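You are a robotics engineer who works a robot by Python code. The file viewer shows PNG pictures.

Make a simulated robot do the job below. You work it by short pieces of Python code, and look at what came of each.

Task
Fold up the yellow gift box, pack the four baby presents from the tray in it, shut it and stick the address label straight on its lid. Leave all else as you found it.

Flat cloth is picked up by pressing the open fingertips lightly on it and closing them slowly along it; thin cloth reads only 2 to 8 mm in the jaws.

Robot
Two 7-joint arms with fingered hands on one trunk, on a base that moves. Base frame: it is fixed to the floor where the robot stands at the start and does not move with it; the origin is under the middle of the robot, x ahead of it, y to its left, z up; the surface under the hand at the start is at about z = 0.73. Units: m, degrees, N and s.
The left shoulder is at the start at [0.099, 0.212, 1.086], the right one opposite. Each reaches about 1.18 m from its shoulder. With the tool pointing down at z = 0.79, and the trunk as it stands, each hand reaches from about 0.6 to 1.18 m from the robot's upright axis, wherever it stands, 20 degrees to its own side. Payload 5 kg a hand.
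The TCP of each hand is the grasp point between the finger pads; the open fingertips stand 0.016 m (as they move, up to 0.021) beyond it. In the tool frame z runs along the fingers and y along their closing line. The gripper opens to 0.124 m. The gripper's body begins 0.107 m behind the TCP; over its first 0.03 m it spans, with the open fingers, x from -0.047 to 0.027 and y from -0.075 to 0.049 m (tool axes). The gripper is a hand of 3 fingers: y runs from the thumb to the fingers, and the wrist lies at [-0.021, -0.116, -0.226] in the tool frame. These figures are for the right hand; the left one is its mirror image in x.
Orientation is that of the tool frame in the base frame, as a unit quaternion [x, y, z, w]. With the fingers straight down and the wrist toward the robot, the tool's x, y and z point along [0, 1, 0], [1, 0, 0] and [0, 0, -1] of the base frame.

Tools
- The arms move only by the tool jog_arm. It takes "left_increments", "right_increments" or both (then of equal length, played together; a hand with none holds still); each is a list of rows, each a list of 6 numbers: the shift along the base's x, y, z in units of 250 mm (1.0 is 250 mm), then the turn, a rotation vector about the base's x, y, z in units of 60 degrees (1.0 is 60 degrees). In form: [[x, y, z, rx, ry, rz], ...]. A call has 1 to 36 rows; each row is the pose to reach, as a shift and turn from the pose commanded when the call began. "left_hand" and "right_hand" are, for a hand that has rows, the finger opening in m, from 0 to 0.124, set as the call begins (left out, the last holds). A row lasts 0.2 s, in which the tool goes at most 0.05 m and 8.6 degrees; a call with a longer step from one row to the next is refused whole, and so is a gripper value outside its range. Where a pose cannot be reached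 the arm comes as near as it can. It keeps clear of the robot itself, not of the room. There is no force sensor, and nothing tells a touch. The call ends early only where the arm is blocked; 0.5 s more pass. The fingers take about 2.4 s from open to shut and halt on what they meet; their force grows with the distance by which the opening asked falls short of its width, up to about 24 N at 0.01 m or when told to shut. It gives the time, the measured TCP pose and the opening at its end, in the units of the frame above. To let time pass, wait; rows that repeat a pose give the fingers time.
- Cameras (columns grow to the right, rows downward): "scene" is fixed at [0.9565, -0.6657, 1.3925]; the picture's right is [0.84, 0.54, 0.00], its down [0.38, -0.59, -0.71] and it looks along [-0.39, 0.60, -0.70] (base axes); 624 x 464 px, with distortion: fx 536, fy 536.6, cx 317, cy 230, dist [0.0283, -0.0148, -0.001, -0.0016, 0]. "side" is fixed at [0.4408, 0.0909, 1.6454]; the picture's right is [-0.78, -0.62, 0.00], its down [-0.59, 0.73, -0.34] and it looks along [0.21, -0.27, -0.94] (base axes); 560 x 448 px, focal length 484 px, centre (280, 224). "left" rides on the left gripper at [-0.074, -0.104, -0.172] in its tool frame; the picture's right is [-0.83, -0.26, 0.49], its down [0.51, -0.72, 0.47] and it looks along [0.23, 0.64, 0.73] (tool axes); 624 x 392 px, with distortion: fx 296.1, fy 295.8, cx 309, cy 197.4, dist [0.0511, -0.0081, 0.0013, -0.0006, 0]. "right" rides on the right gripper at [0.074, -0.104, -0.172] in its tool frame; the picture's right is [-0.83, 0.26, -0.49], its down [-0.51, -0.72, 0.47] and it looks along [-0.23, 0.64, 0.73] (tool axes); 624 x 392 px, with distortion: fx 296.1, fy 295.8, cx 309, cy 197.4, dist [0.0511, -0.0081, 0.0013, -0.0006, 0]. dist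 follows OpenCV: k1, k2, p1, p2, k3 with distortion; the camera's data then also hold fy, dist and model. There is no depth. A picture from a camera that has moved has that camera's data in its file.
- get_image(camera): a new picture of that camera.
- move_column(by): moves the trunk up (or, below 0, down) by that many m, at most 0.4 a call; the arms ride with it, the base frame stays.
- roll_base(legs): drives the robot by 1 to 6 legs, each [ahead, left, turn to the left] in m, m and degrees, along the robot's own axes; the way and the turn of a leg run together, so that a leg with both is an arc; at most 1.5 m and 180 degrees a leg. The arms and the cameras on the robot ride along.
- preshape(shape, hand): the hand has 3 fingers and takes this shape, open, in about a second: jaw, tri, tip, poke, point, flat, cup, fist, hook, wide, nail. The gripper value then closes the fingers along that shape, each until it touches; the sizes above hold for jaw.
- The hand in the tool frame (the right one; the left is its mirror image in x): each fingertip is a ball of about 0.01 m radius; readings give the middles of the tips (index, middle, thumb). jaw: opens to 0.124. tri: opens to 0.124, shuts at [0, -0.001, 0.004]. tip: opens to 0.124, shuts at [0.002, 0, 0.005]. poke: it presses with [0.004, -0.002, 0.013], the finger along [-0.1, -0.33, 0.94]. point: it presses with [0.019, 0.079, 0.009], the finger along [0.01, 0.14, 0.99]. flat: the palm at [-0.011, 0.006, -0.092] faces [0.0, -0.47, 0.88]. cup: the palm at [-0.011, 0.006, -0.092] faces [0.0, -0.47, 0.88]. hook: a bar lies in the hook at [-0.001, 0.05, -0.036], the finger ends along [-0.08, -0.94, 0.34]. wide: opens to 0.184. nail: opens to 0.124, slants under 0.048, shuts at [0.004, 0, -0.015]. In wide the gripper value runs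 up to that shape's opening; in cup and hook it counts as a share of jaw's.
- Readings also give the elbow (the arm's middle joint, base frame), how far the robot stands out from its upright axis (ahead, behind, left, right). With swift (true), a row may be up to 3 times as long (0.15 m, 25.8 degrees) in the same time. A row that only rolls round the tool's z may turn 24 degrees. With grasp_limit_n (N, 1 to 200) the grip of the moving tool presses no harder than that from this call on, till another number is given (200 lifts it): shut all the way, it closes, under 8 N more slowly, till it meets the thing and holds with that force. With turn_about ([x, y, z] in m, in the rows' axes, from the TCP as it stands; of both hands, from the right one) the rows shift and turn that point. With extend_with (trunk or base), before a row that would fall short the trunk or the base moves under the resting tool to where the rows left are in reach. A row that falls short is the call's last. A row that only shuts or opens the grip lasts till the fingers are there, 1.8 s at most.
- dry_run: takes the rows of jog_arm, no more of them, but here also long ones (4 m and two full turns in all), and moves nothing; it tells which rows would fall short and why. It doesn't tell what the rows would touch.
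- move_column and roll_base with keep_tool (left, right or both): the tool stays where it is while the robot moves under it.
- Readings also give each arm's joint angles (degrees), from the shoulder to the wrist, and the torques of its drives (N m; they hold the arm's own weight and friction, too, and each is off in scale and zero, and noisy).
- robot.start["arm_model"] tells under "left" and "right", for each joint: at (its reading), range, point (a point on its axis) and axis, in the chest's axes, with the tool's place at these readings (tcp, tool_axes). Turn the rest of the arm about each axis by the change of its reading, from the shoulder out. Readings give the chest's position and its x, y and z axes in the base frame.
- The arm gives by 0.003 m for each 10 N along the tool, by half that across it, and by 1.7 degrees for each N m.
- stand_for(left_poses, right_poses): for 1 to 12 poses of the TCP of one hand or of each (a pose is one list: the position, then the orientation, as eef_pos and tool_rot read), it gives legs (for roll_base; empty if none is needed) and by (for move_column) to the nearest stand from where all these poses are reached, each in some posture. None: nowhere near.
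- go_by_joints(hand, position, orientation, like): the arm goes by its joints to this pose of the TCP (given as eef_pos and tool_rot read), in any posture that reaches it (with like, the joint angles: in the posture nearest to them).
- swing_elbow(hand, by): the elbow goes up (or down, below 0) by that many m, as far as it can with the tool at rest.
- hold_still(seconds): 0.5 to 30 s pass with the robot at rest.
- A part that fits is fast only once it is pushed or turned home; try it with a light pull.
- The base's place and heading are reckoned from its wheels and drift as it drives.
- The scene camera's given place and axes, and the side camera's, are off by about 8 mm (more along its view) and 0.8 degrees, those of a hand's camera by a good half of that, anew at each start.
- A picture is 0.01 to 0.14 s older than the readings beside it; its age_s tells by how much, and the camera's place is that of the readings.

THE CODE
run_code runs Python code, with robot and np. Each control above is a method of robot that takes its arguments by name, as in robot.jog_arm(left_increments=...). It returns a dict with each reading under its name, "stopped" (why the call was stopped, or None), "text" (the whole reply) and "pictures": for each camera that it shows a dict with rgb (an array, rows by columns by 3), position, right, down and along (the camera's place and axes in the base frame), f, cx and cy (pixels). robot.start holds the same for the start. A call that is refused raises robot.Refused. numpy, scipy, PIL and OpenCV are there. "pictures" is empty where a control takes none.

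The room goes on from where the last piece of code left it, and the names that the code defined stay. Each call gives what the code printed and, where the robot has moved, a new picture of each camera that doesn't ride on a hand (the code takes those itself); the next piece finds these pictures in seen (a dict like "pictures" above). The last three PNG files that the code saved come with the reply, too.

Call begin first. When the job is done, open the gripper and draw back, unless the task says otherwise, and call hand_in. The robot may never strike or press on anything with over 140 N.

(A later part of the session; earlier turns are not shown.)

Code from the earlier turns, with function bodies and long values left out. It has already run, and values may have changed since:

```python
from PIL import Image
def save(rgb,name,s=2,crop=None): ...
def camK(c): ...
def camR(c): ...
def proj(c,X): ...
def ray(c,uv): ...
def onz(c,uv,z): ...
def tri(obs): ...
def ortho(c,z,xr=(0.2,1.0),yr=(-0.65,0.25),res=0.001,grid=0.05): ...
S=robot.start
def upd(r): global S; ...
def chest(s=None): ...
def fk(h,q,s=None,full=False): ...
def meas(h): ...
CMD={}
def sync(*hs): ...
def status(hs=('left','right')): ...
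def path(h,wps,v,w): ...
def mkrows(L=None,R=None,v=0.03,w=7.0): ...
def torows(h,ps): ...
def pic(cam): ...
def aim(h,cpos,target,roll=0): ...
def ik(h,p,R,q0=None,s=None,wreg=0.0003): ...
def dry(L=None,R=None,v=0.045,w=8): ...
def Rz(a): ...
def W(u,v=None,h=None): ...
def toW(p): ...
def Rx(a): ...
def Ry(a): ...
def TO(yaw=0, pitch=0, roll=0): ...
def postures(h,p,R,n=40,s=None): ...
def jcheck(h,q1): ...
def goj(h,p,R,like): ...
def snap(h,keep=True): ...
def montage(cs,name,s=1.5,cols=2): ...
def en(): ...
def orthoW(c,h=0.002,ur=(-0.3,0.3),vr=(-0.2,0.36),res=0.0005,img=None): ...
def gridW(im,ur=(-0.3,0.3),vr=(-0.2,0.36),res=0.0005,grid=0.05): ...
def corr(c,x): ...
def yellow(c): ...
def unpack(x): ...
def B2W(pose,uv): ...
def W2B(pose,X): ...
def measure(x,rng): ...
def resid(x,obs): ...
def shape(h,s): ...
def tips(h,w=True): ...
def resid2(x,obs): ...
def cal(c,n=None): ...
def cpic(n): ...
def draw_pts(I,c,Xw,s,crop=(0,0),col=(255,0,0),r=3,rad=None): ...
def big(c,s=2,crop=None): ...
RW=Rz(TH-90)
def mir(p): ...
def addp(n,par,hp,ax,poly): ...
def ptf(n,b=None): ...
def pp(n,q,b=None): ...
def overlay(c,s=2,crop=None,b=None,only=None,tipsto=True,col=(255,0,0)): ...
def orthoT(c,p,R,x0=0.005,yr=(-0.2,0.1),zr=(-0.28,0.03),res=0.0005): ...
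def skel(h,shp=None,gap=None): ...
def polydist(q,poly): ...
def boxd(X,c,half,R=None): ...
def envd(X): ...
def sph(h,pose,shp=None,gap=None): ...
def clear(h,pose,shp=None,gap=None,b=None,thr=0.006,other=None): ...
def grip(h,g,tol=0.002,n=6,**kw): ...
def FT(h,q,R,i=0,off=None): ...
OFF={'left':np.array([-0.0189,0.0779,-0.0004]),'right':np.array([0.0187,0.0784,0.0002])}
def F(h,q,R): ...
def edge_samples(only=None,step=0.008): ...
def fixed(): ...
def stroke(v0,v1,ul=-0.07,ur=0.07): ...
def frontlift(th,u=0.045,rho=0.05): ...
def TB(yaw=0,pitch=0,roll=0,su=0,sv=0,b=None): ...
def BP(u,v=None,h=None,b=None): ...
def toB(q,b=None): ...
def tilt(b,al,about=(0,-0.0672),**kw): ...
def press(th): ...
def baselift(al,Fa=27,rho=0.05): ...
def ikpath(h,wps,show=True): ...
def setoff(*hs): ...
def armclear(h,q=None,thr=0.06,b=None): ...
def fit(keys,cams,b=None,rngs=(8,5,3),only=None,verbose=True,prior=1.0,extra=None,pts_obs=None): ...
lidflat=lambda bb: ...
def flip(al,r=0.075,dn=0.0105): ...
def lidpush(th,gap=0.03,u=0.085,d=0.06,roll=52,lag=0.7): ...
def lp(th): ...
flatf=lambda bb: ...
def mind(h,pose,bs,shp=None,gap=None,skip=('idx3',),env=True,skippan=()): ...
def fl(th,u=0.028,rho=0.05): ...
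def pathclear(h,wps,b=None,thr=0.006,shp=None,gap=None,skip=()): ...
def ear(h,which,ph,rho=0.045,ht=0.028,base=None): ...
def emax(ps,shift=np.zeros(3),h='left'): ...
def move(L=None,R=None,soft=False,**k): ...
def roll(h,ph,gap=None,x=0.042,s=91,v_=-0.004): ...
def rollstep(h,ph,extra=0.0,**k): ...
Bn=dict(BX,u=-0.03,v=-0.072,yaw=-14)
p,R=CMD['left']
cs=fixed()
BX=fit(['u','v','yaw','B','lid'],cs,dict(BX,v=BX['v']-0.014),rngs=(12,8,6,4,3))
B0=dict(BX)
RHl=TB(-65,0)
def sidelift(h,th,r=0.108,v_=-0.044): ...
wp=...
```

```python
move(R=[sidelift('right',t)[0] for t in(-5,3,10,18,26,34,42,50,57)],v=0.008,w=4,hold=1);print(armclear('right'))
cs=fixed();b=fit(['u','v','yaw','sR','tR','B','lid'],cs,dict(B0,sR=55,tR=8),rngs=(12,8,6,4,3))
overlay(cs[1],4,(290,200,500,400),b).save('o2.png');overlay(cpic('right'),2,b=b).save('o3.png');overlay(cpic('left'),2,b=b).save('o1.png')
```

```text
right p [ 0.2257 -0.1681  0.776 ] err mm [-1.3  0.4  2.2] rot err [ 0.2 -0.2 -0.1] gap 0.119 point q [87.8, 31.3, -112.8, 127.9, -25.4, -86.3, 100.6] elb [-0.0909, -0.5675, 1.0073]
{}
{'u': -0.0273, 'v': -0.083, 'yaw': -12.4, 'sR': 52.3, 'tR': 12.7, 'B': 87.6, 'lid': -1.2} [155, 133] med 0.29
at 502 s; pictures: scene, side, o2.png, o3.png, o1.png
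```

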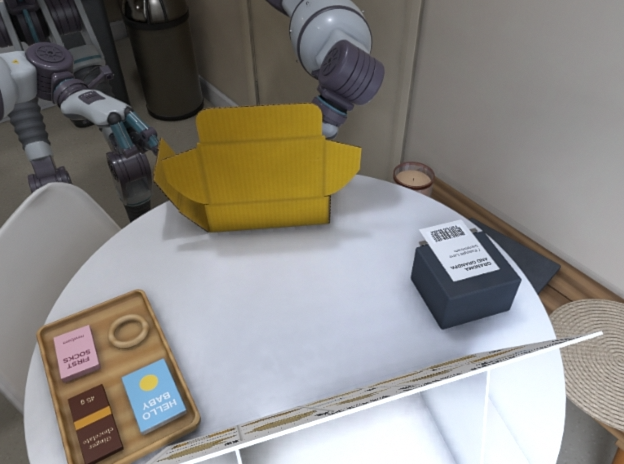

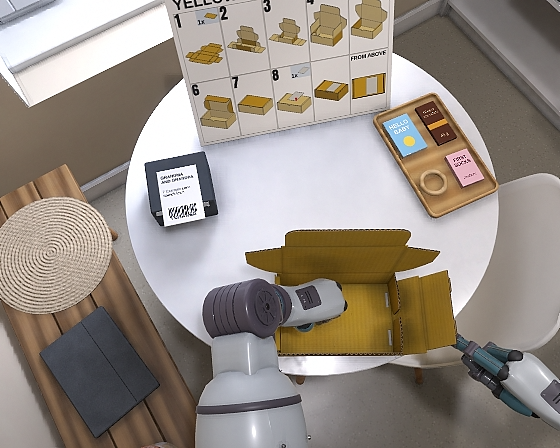

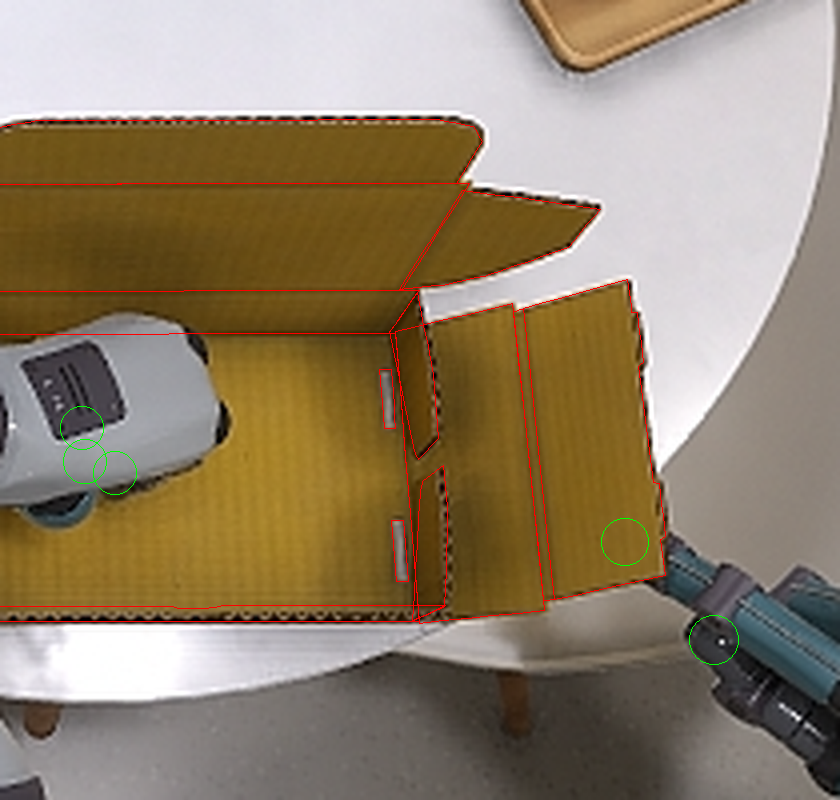

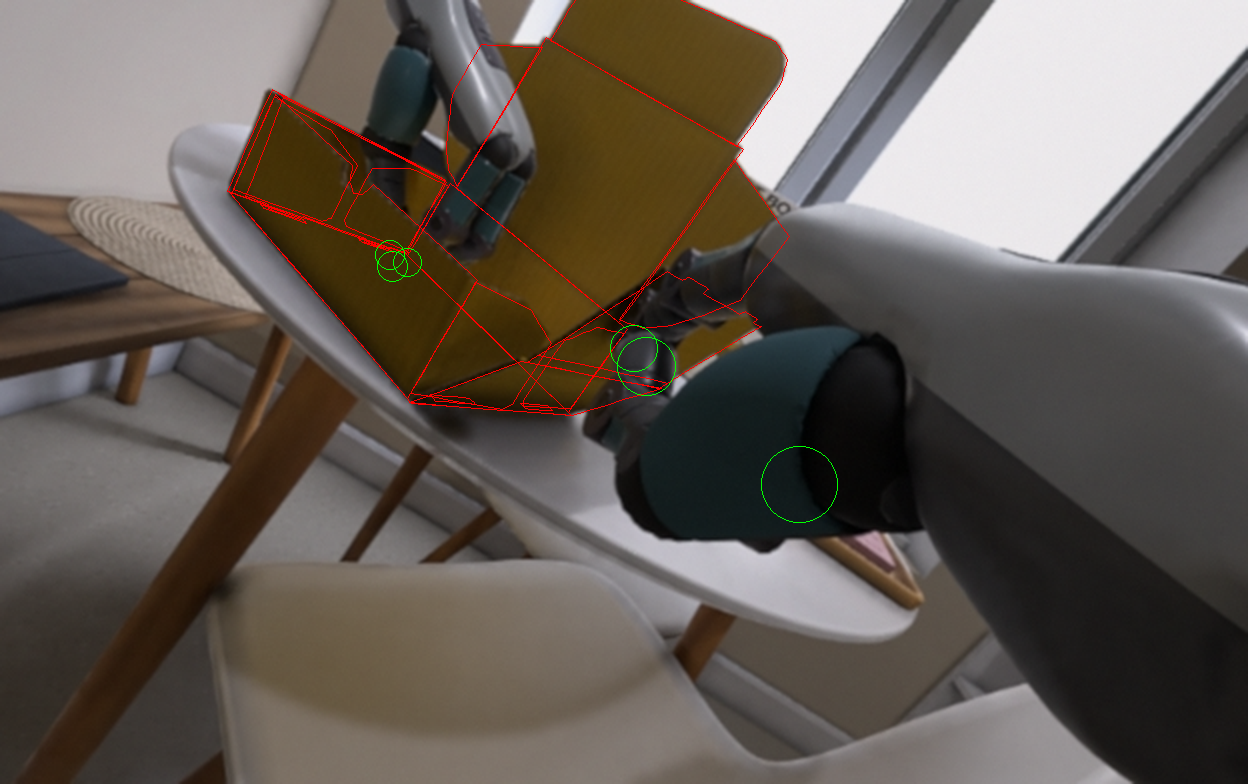

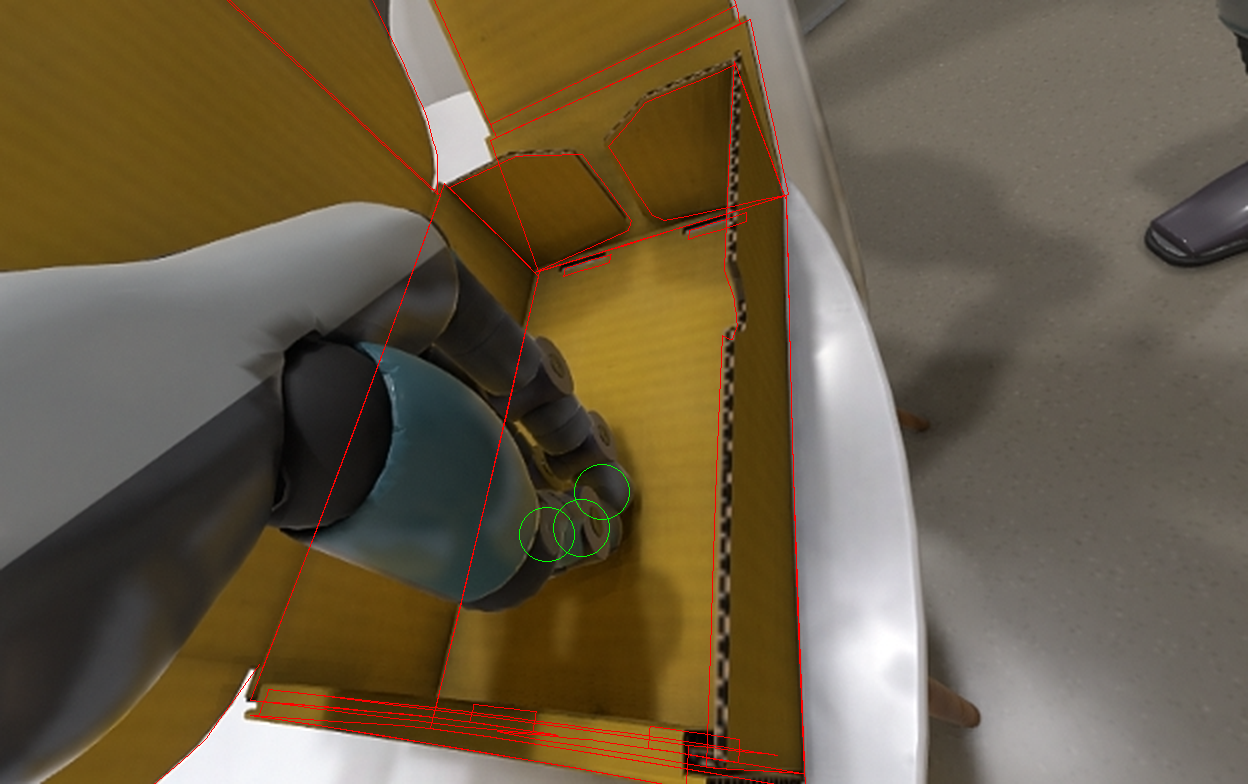

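```python
B0=dict(b)
def sl(th,v_):
    bb=dict(B0,sR=th,tR=0);q=pp('iR',[0.109+0.104,v_,-0.0115],bb)
    return F('right',q,TB(42,np.interp(th,[50,90],[35,25]),b=B0))
move(R=[sl(t,v_) for t,v_ in((63,-0.04),(70,-0.036),(78,-0.033),(85,-0.03),(92,-0.03),(97,-0.03))],v=0.008,w=4,hold=1,quiet=True)
upd(robot.hold_still(seconds=4.0))
overlay(cpic('left'),2,b=dict(B0,sR=91,tR=22,eFR=90,eBR=90,F=88)).save('o1.png')
move(R=[F('right',BP(0.165,-0.04,0.105),TB(45,22)),F('right',BP(0.215,-0.04,0.15),TB(60,15))],v=0.012,quiet=True)
move(R=[(W(BP(0.25,-0.02,0.18)),TB(82,12))],quiet=True)
shape('right','jaw');upd(robot.hold_still(seconds=1.0));grip('right',0.07)
cs=fixed()+[cpic('right')];BX=fit(['u','v','yaw','sR','tR','B','lid'],cs,dict(b,sR=62,tR=9,eFR=85,eBR=85,F=88),rngs=(12,8,6,4,3))
overlay(cs[1],4,(290,200,500,400)).save('o2.png');overlay(cs[2],2).save('o3.png')
B0=dict(BX,sR=91)
for ph,g,s in((7,0.07,50),(15,0.07,91),(75,0.07,91),(105,0.07,91),(140,None,91),(180,None,91)):
    ps,g,bb=roll('right',ph,g,s=s);print(ph,round(g,3),clear('right',ps,'jaw',g,bb,thr=0.008,other=(meas('left'),)))
ikpath('right',[roll('right',7,0.07,s=50)[0],roll('right',105,0.07)[0],roll('right',160)[0]]);
```

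```text
jaw 0.1129 [[0.0079, 0.0689, 0.0036], [-0.0145, 0.0643, 0.0047], [0.0029, -0.0657, 0.004]] None
right gap 0.0689 [[0.0082, 0.0443, 0.0046], [-0.0159, 0.0454, 0.0049], [0.0003, -0.0456, 0.0029]]
{'u': -0.0279, 'v': -0.0822, 'yaw': -12.7, 'sR': 64.5, 'tR': 2.2, 'B': 87.8, 'lid': -1.3} [159, 142, 107] med 0.36
7 0.07 {'iR': ('idx2', -8.4)}
15 0.07 {'iR': ('idx3', 0.8)}
75 0.07 {'iR': ('mid3', 0.4)}
105 0.07 {'iR': ('mid3', 0.1)}
140 0.035 {'eBR': ('thb3', 3.5), 'eFR': ('thb3', -1.8), 'sR': ('thb3', 0.9), 'tR': ('thb2', 7.3), 'iR': ('mid3', -0.1)}
180 0.01 {'eBR': ('thb3', 2.6), 'eFR': ('thb3', -1.8), 'sR': ('thb3', 0.7), 'tR': ('mid2', 7.9), 'iR': ('mid3', -0.3)}
   [ 115.   42. -118.  117.   30.  -19.   52.] 0.0 0.0 [ 0.77 -0.18  0.47] {}
   [ 112.   26. -115.  104.   33.  -20.   54.] 0.0 0.0 [ 0.64 -0.15  0.45] {}
   [ 121.   16. -126.   98.   52.  -20.   50.] 0.0 0.0 [ 0.56 -0.13  0.51] {}
at 517 s; pictures: scene, side, o1.png, o2.png, o3.png
```

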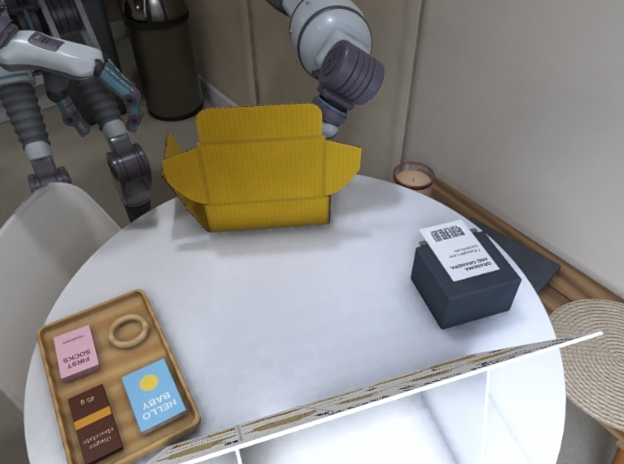

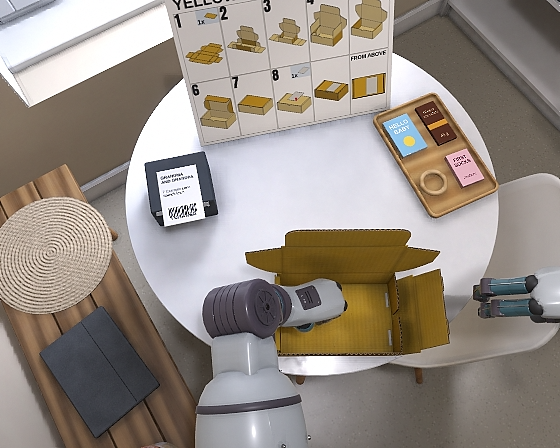

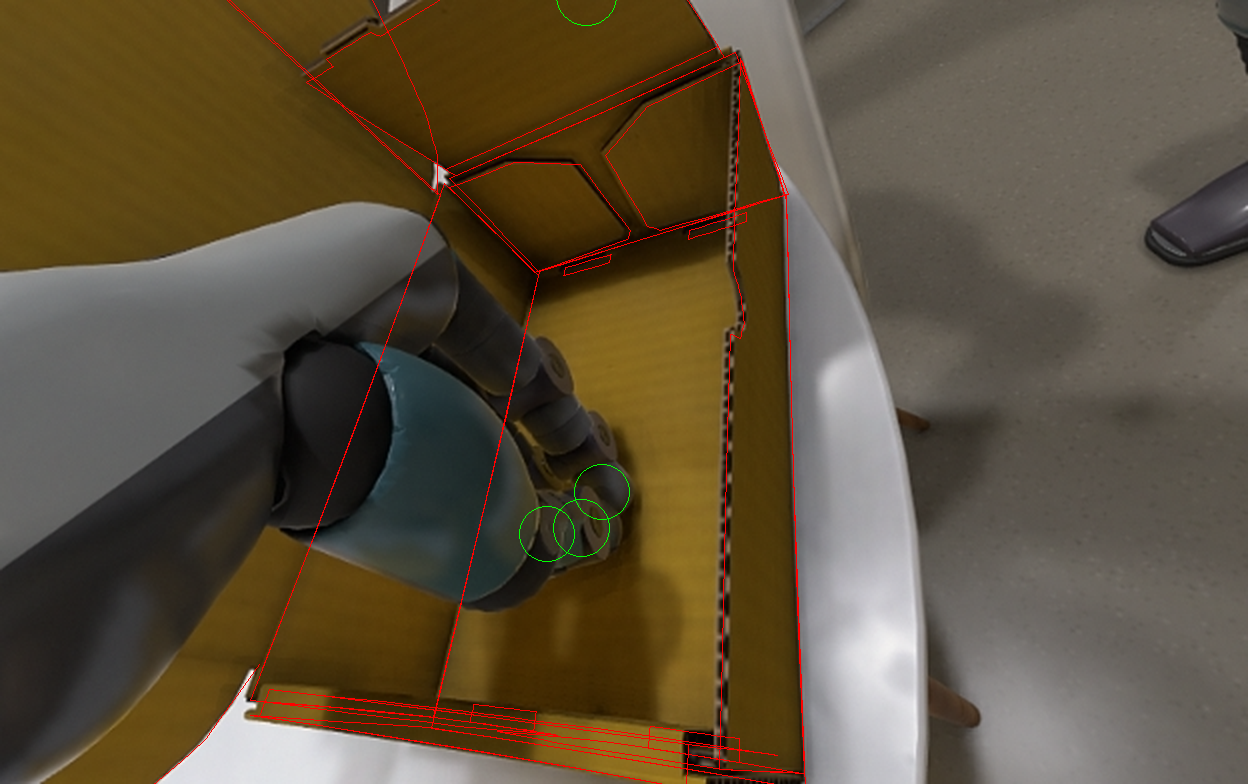

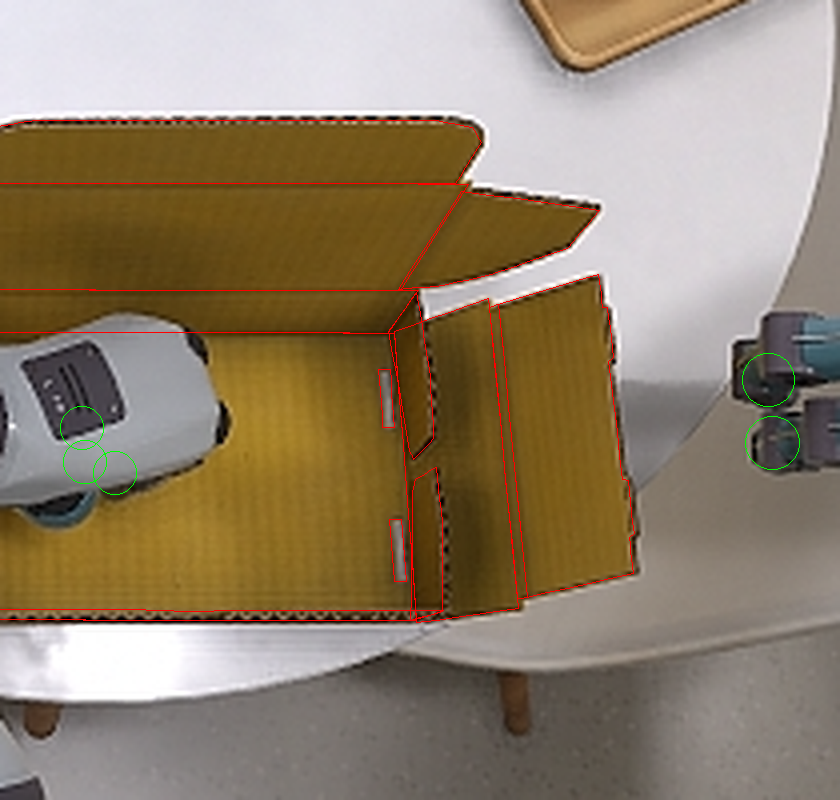

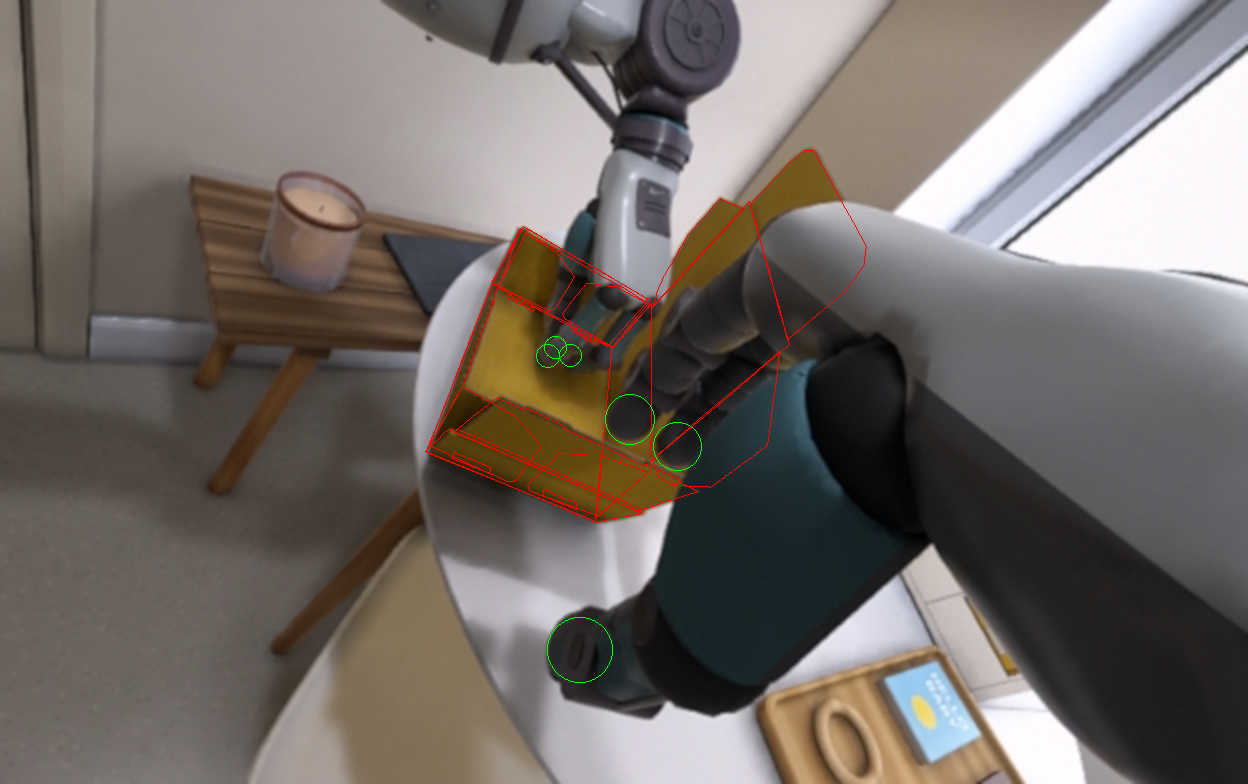

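```python
wp=[roll('right',7,0.07,s=48)[0]]+[roll('right',7,0.07,s=s_)[0] for s_ in(62,72,82,91)]+[roll('right',p_,0.07)[0] for p_ in(20,35,50,65,80,92,102)]
move(R=wp[:1],v=0.02,quiet=True)
move(R=wp[1:],v=0.007,w=4,hold=1)
overlay(cpic('left'),2,b=roll('right',102)[2]).save('o1.png')
def rollstep(h,ph,**k):
    ps,g,bb=roll(h,ph,**k); ps,g,bb=roll(h,ph,gap=g+0.004,**k)
    a={'L' if h=='left' else 'R':[ps],'lg' if h=='left' else 'rg':float(g)}
    move(**a,v=0.004,w=3,hold=2,quiet=True);print(ph,round(g,4),S[h+'_finger_gap'],toB(tips(h)).round(4).tolist())
    return bb
for ph,x_ in((106,0.042),(120,0.044),(135,0.048),(146,0.052),(155,0.055)): b=rollstep('right',ph,x=x_)
overlay(cpic('left'),2,b=b).save('o2.png')
```

```text
right p [ 0.3719 -0.1402  0.7994] err mm [-1.6  0.8  0.4] rot err [-0.1 -0.2 -0. ] gap 0.0698 jaw q [112.5, 25.9, -114.6, 104.1, 32.9, -20.5, 54.7] elb [-0.0067, -0.5681, 1.1778]
106 0.048 0.0487 [[0.0587, -0.014, 0.0747], [0.06, 0.0103, 0.0746], [0.1274, -0.0072, 0.0568]]
120 0.0477 0.0485 [[0.0586, -0.0153, 0.0622], [0.0592, 0.0087, 0.0618], [0.1258, -0.0086, 0.048]]
135 0.0453 0.0451 [[0.059, -0.016, 0.0478], [0.0598, 0.0079, 0.048], [0.1243, -0.0085, 0.039]]
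146 0.0414 0.0438 [[0.0637, -0.0155, 0.0355], [0.0644, 0.0087, 0.0357], [0.1248, -0.0073, 0.031]]
155 0.0362 0.0362 [[0.0664, -0.0141, 0.0259], [0.0676, 0.0105, 0.0276], [0.1241, -0.0067, 0.024]]
at 531 s; pictures: scene, side, o1.png, o2.png
```

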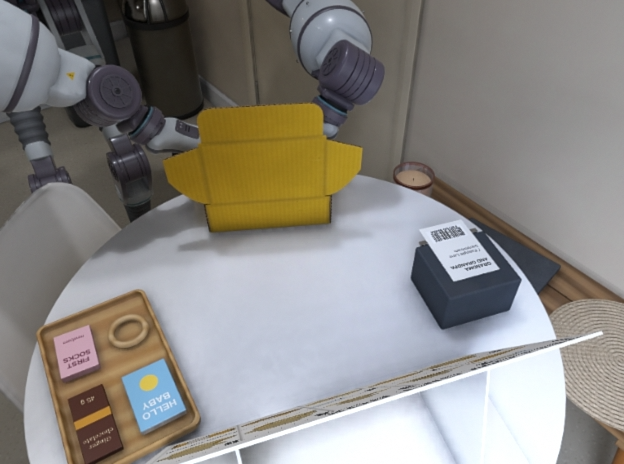

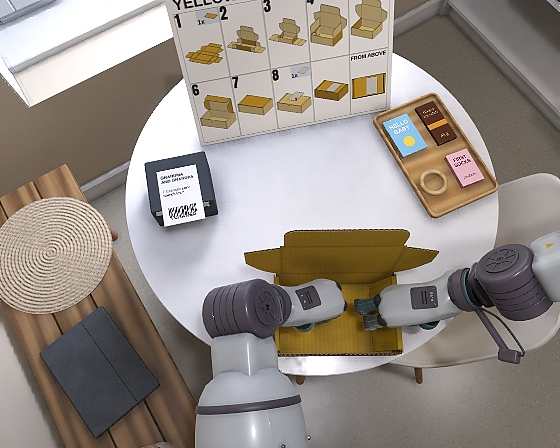

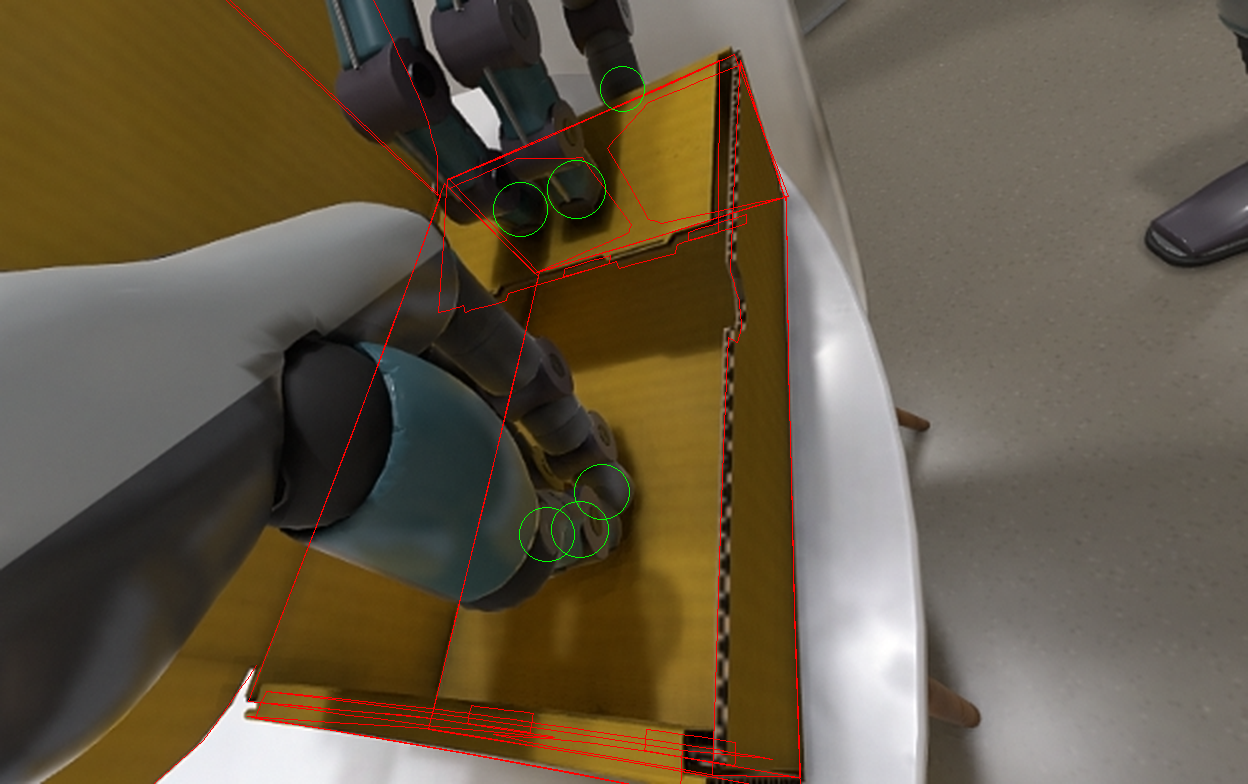

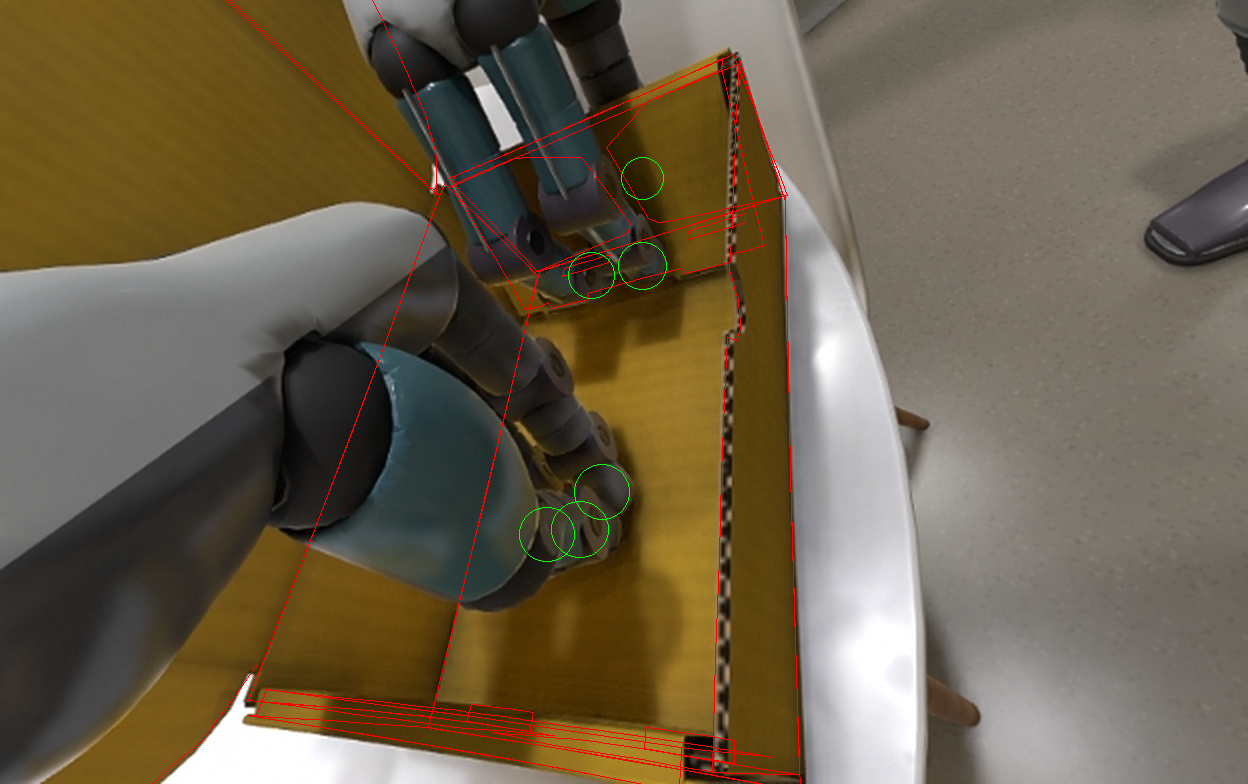

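```python
status()
print(BX); print(B0)
for h in ['left','right']:
    print(h, tips(h))
```

```text
left p [ 0.4891 -0.0578  0.7495] err mm [ 1.9 -1.9  6. ] rot err [-0.1  0.1 -0.3] gap 0.0001 jaw q [66.3, 42.5, -37.4, 80.3, 88.1, -81.7, -71.2] elb [0.2282, 0.3326, 0.9609]
right p [ 0.379  -0.1362  0.7594] err mm [-0.1  0.9  1.1] rot err [-0.1 -0.2  0.3] gap 0.0362 jaw q [121.2, 15.2, -127.1, 97.8, 46.6, -18.1, 54.0] elb [0.0583, -0.5074, 1.2359]
{'u': -0.027869017270084694, 'v': -0.08218893993344617, 'yaw': -12.654442895962841, 'h': 0.0015, 'rx': 0, 'ry': 0.0, 'F': 88, 'B': 87.81768460385842, 'lid': -1.3327101548196862, 'tuck': 0.0, 'eBR': 85, 'eFR': 85, 'wR': 0.0, 'sR': 64.51156102542379, 'tR': 2.231685267838727, 'iR': 0.0, 'eBL': 90, 'eFL': 90, 'wL': 0.0, 'sL': 90, 'tL': 90, 'iL': 90}
{'u': -0.027869017270084694, 'v': -0.08218893993344617, 'yaw': -12.654442895962841, 'h': 0.0015, 'rx': 0, 'ry': 0.0, 'F': 88, 'B': 87.81768460385842, 'lid': -1.3327101548196862, 'tuck': 0.0, 'eBR': 85, 'eFR': 85, 'wR': 0.0, 'sR': 91, 'tR': 2.231685267838727, 'iR': 0.0, 'eBL': 90, 'eFL': 90, 'wL': 0.0, 'sL': 90, 'tL': 90, 'iL': 90}
left [[-0.0564 -0.0786  0.0155]
 [-0.0667 -0.0551  0.0163]
 [-0.0693 -0.07    0.0177]]
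right [[ 0.0338 -0.1104  0.0259]
 [ 0.0404 -0.0868  0.0276]
 [ 0.0918 -0.1159  0.024 ]]
at 531 s; pictures: none, as the robot has not moved
```

```python
cs=fixed()
cl=cpic('left');cr=cpic('right')
montage
import inspect
big(cs[0],2).save('a.png');big(cs[1],2).save('b.png')
I=Image.new('RGB',(1248,784*1));I.paste(big(cl,1),(0,0));I.paste(big(cr,1),(624,0));I=I.crop((0,0,1248,392));I.save('c.png')
```

```text
at 531 s; pictures: a.png, b.png, c.png
```

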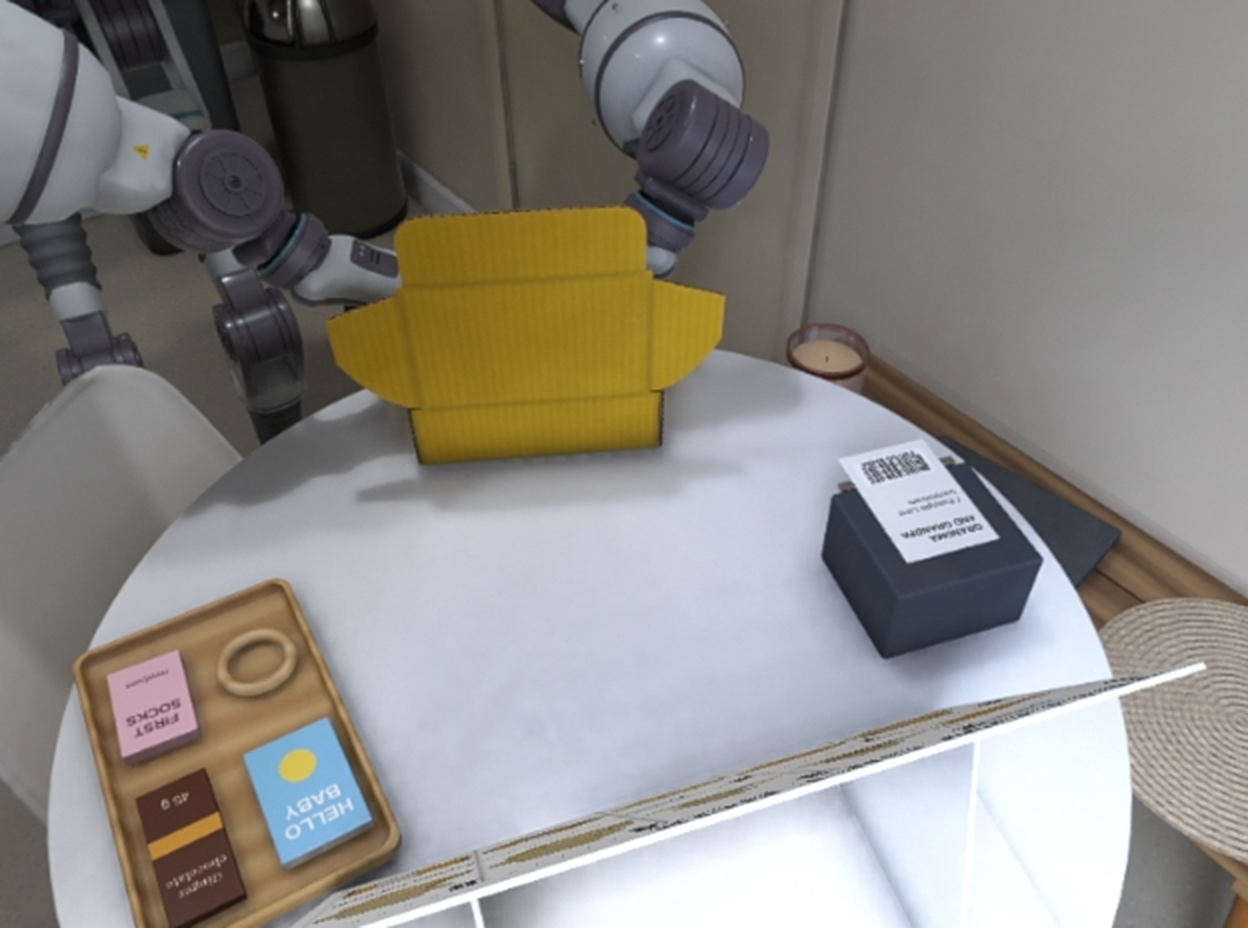

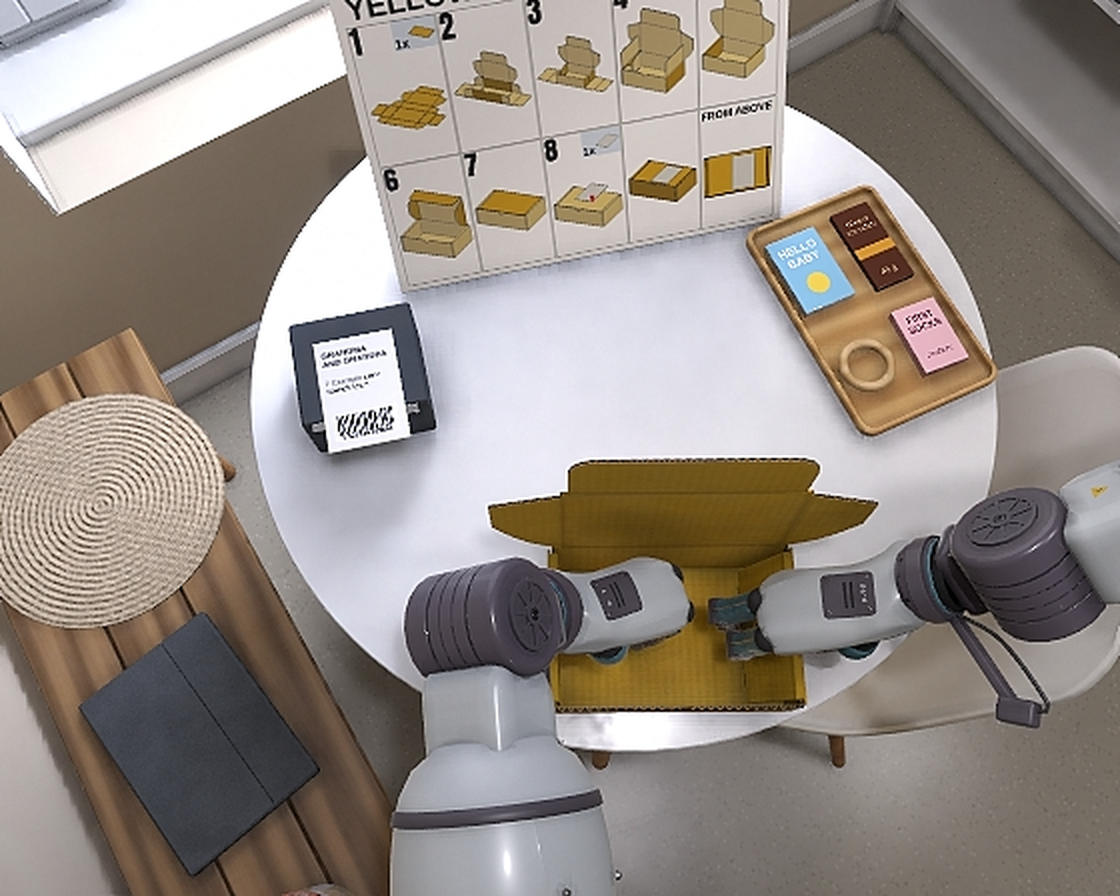

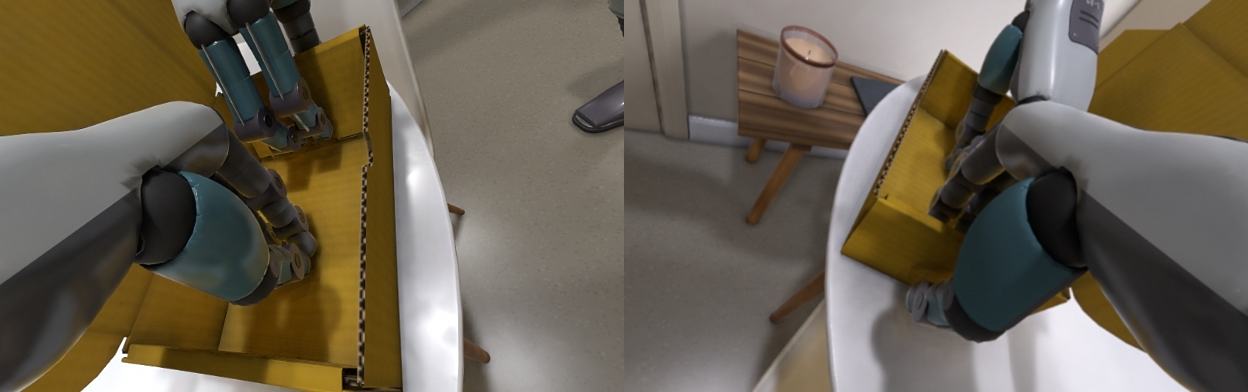

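```python
print(toB(toW(meas('right')[0])) if True else None)
move(R=[(W(BP(0.096,-0.004,0.022,B0)),TB(90,2,b=B0))],v=0.004)
move(R=[(W(BP(0.101,-0.004,0.022,B0)),TB(90,2,b=B0))],rg=0.0,v=0.002,hold=6)
for i in range(4):
    upd(robot.hold_still(seconds=1.0)); print(S['right_finger_gap'],[np.round(toB(t),4) for t in tips('right')])
cl=cpic('left');cr=cpic('right');cs=fixed()
big(cl,3,(180,0,480,220)).save('a.png');big(cs[1],5,(250,260,430,380)).save('b.png');big(cr,2).save('c.png')
```

```text
[ 0.0963 -0.0058  0.0294]
right p [ 0.3789 -0.1358  0.7533] err mm [-1.4  1.6  1.3] rot err [ 0.1 -0.   0.1] gap 0.0357 jaw q [123.6, 12.1, -131.0, 95.9, 53.9, -15.0, 49.4] elb [0.073, -0.4877, 1.2572]
right p [ 0.3734 -0.142   0.7507] err mm [-3.1 -1.5 -1.3] rot err [0.1 0.1 0.1] gap 0.0239 jaw q [122.0, 13.7, -129.3, 96.4, 55.3, -16.6, 46.0] elb [0.0604, -0.497, 1.2451]
0.0226 [array([ 0.0822, -0.0129,  0.0176]), array([0.0812, 0.0105, 0.0168]), array([ 0.1163, -0.005 ,  0.0188])]
0.0183 [array([ 0.0863, -0.0138,  0.0182]), array([0.0841, 0.0113, 0.0165]), array([ 0.1152, -0.0047,  0.0186])]
0.0152 [array([ 0.0881, -0.0136,  0.0182]), array([0.0875, 0.0099, 0.0186]), array([ 0.1124, -0.0058,  0.0192])]
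0.0152 [array([ 0.088 , -0.0137,  0.0182]), array([0.0874, 0.0098, 0.0186]), array([ 0.1124, -0.0059,  0.0192])]
at 538 s; pictures: scene, side, a.png, b.png, c.png
```

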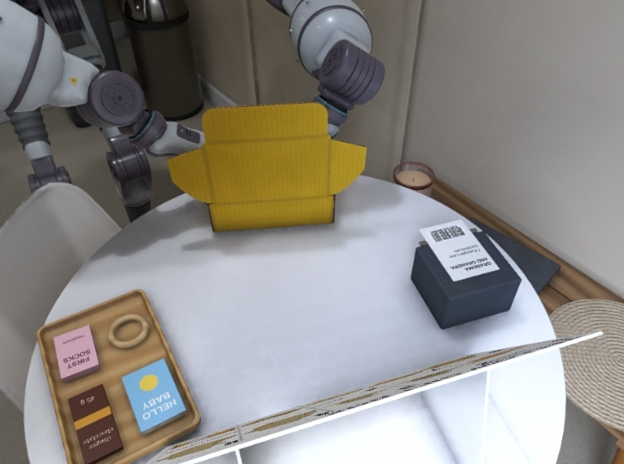

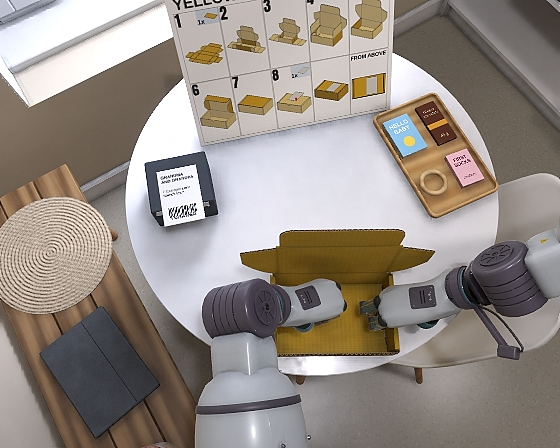

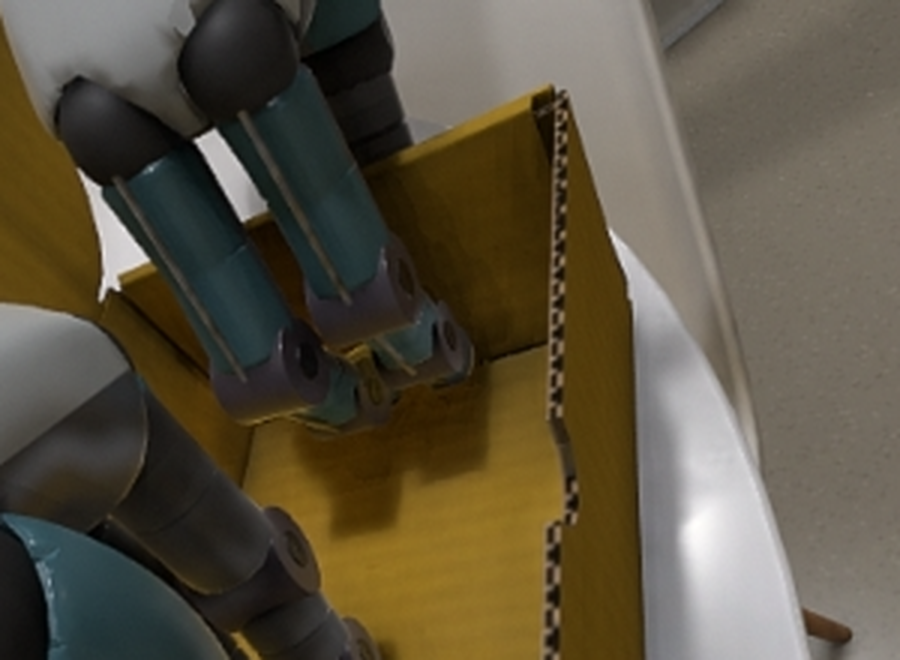

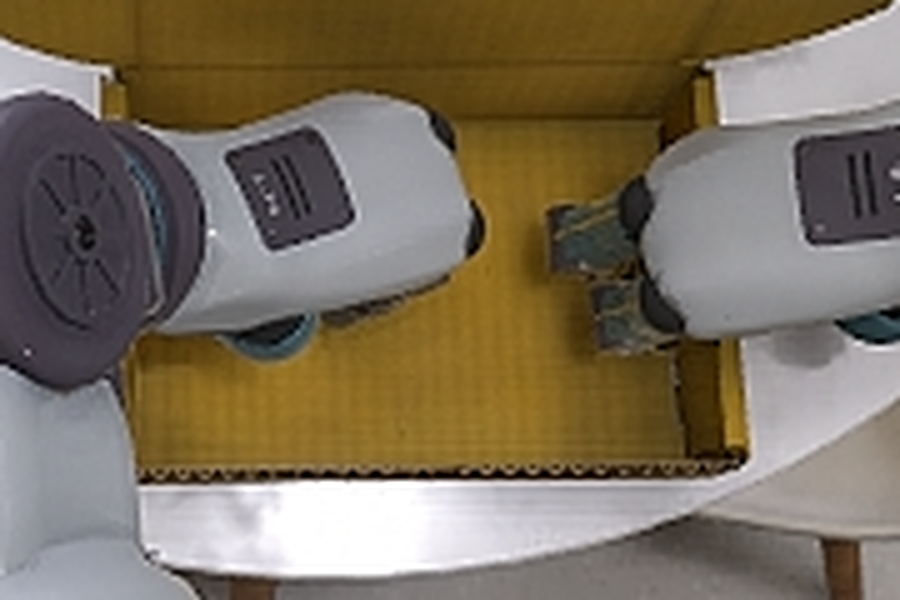

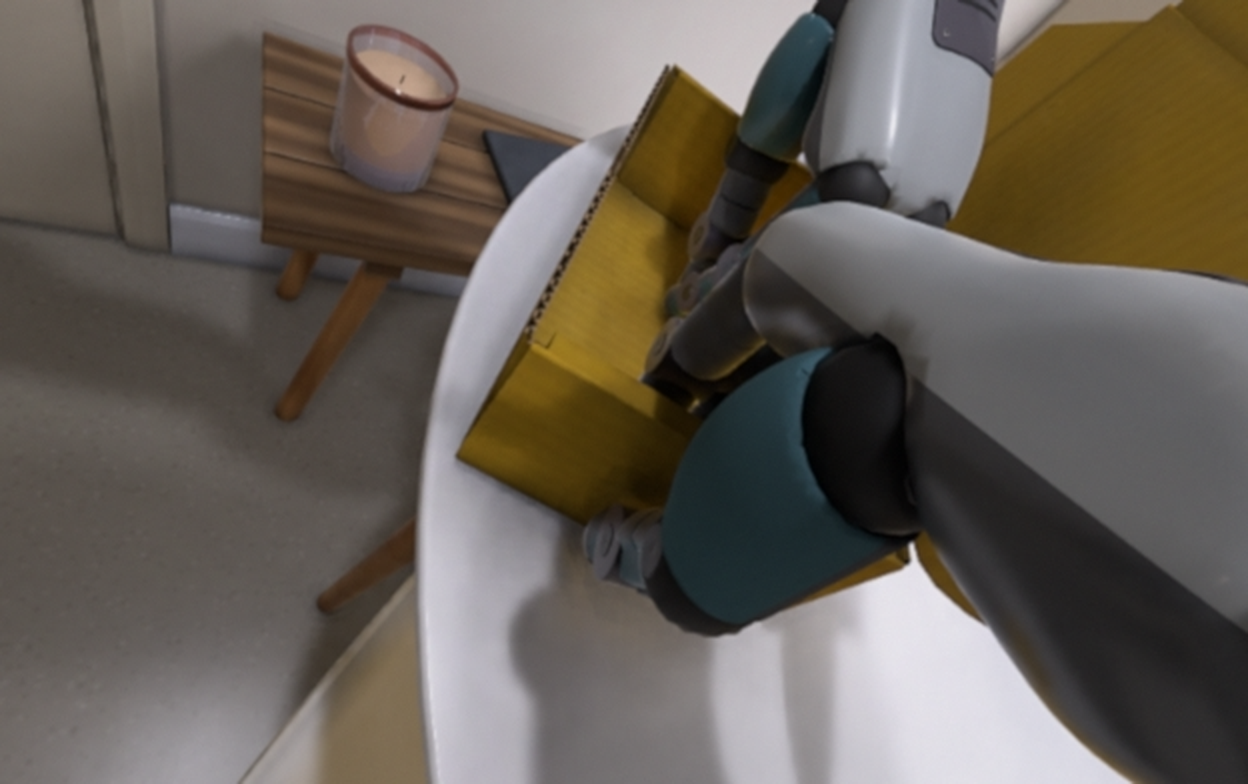

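```python
move(R=[(W(BP(0.104,-0.004,0.0235,B0)),TB(90,3,b=B0))],v=0.001,hold=6)
for i in range(4):
    upd(robot.hold_still(seconds=1.0)); print(S['right_finger_gap'],[np.round(toB(t),4) for t in tips('right')])
cl=cpic('left');cr=cpic('right');cs=fixed()
big(cl,3,(180,0,480,220)).save('a.png');big(cs[1],5,(250,260,430,380)).save('b.png')
```

```text
right p [ 0.3731 -0.1417  0.7555] err mm [-1.   0.7  2. ] rot err [-0.4  0.2  0. ] gap 0.0134 jaw q [121.4, 14.9, -128.0, 97.2, 53.6, -17.4, 46.4] elb [0.0576, -0.506, 1.2425]
0.0114 [array([ 0.0869, -0.0133,  0.0222]), array([0.0864, 0.0109, 0.0224]), array([ 0.1102, -0.0057,  0.0224])]
0.0114 [array([ 0.0868, -0.0134,  0.0222]), array([0.0864, 0.0108, 0.0224]), array([ 0.1101, -0.0058,  0.0224])]
0.0114 [array([ 0.0868, -0.0134,  0.0223]), array([0.0864, 0.0108, 0.0225]), array([ 0.1101, -0.0058,  0.0225])]
0.0114 [array([ 0.0868, -0.0134,  0.0223]), array([0.0864, 0.0108, 0.0225]), array([ 0.1101, -0.0058,  0.0225])]
at 545 s; pictures: scene, side, a.png, b.png
```

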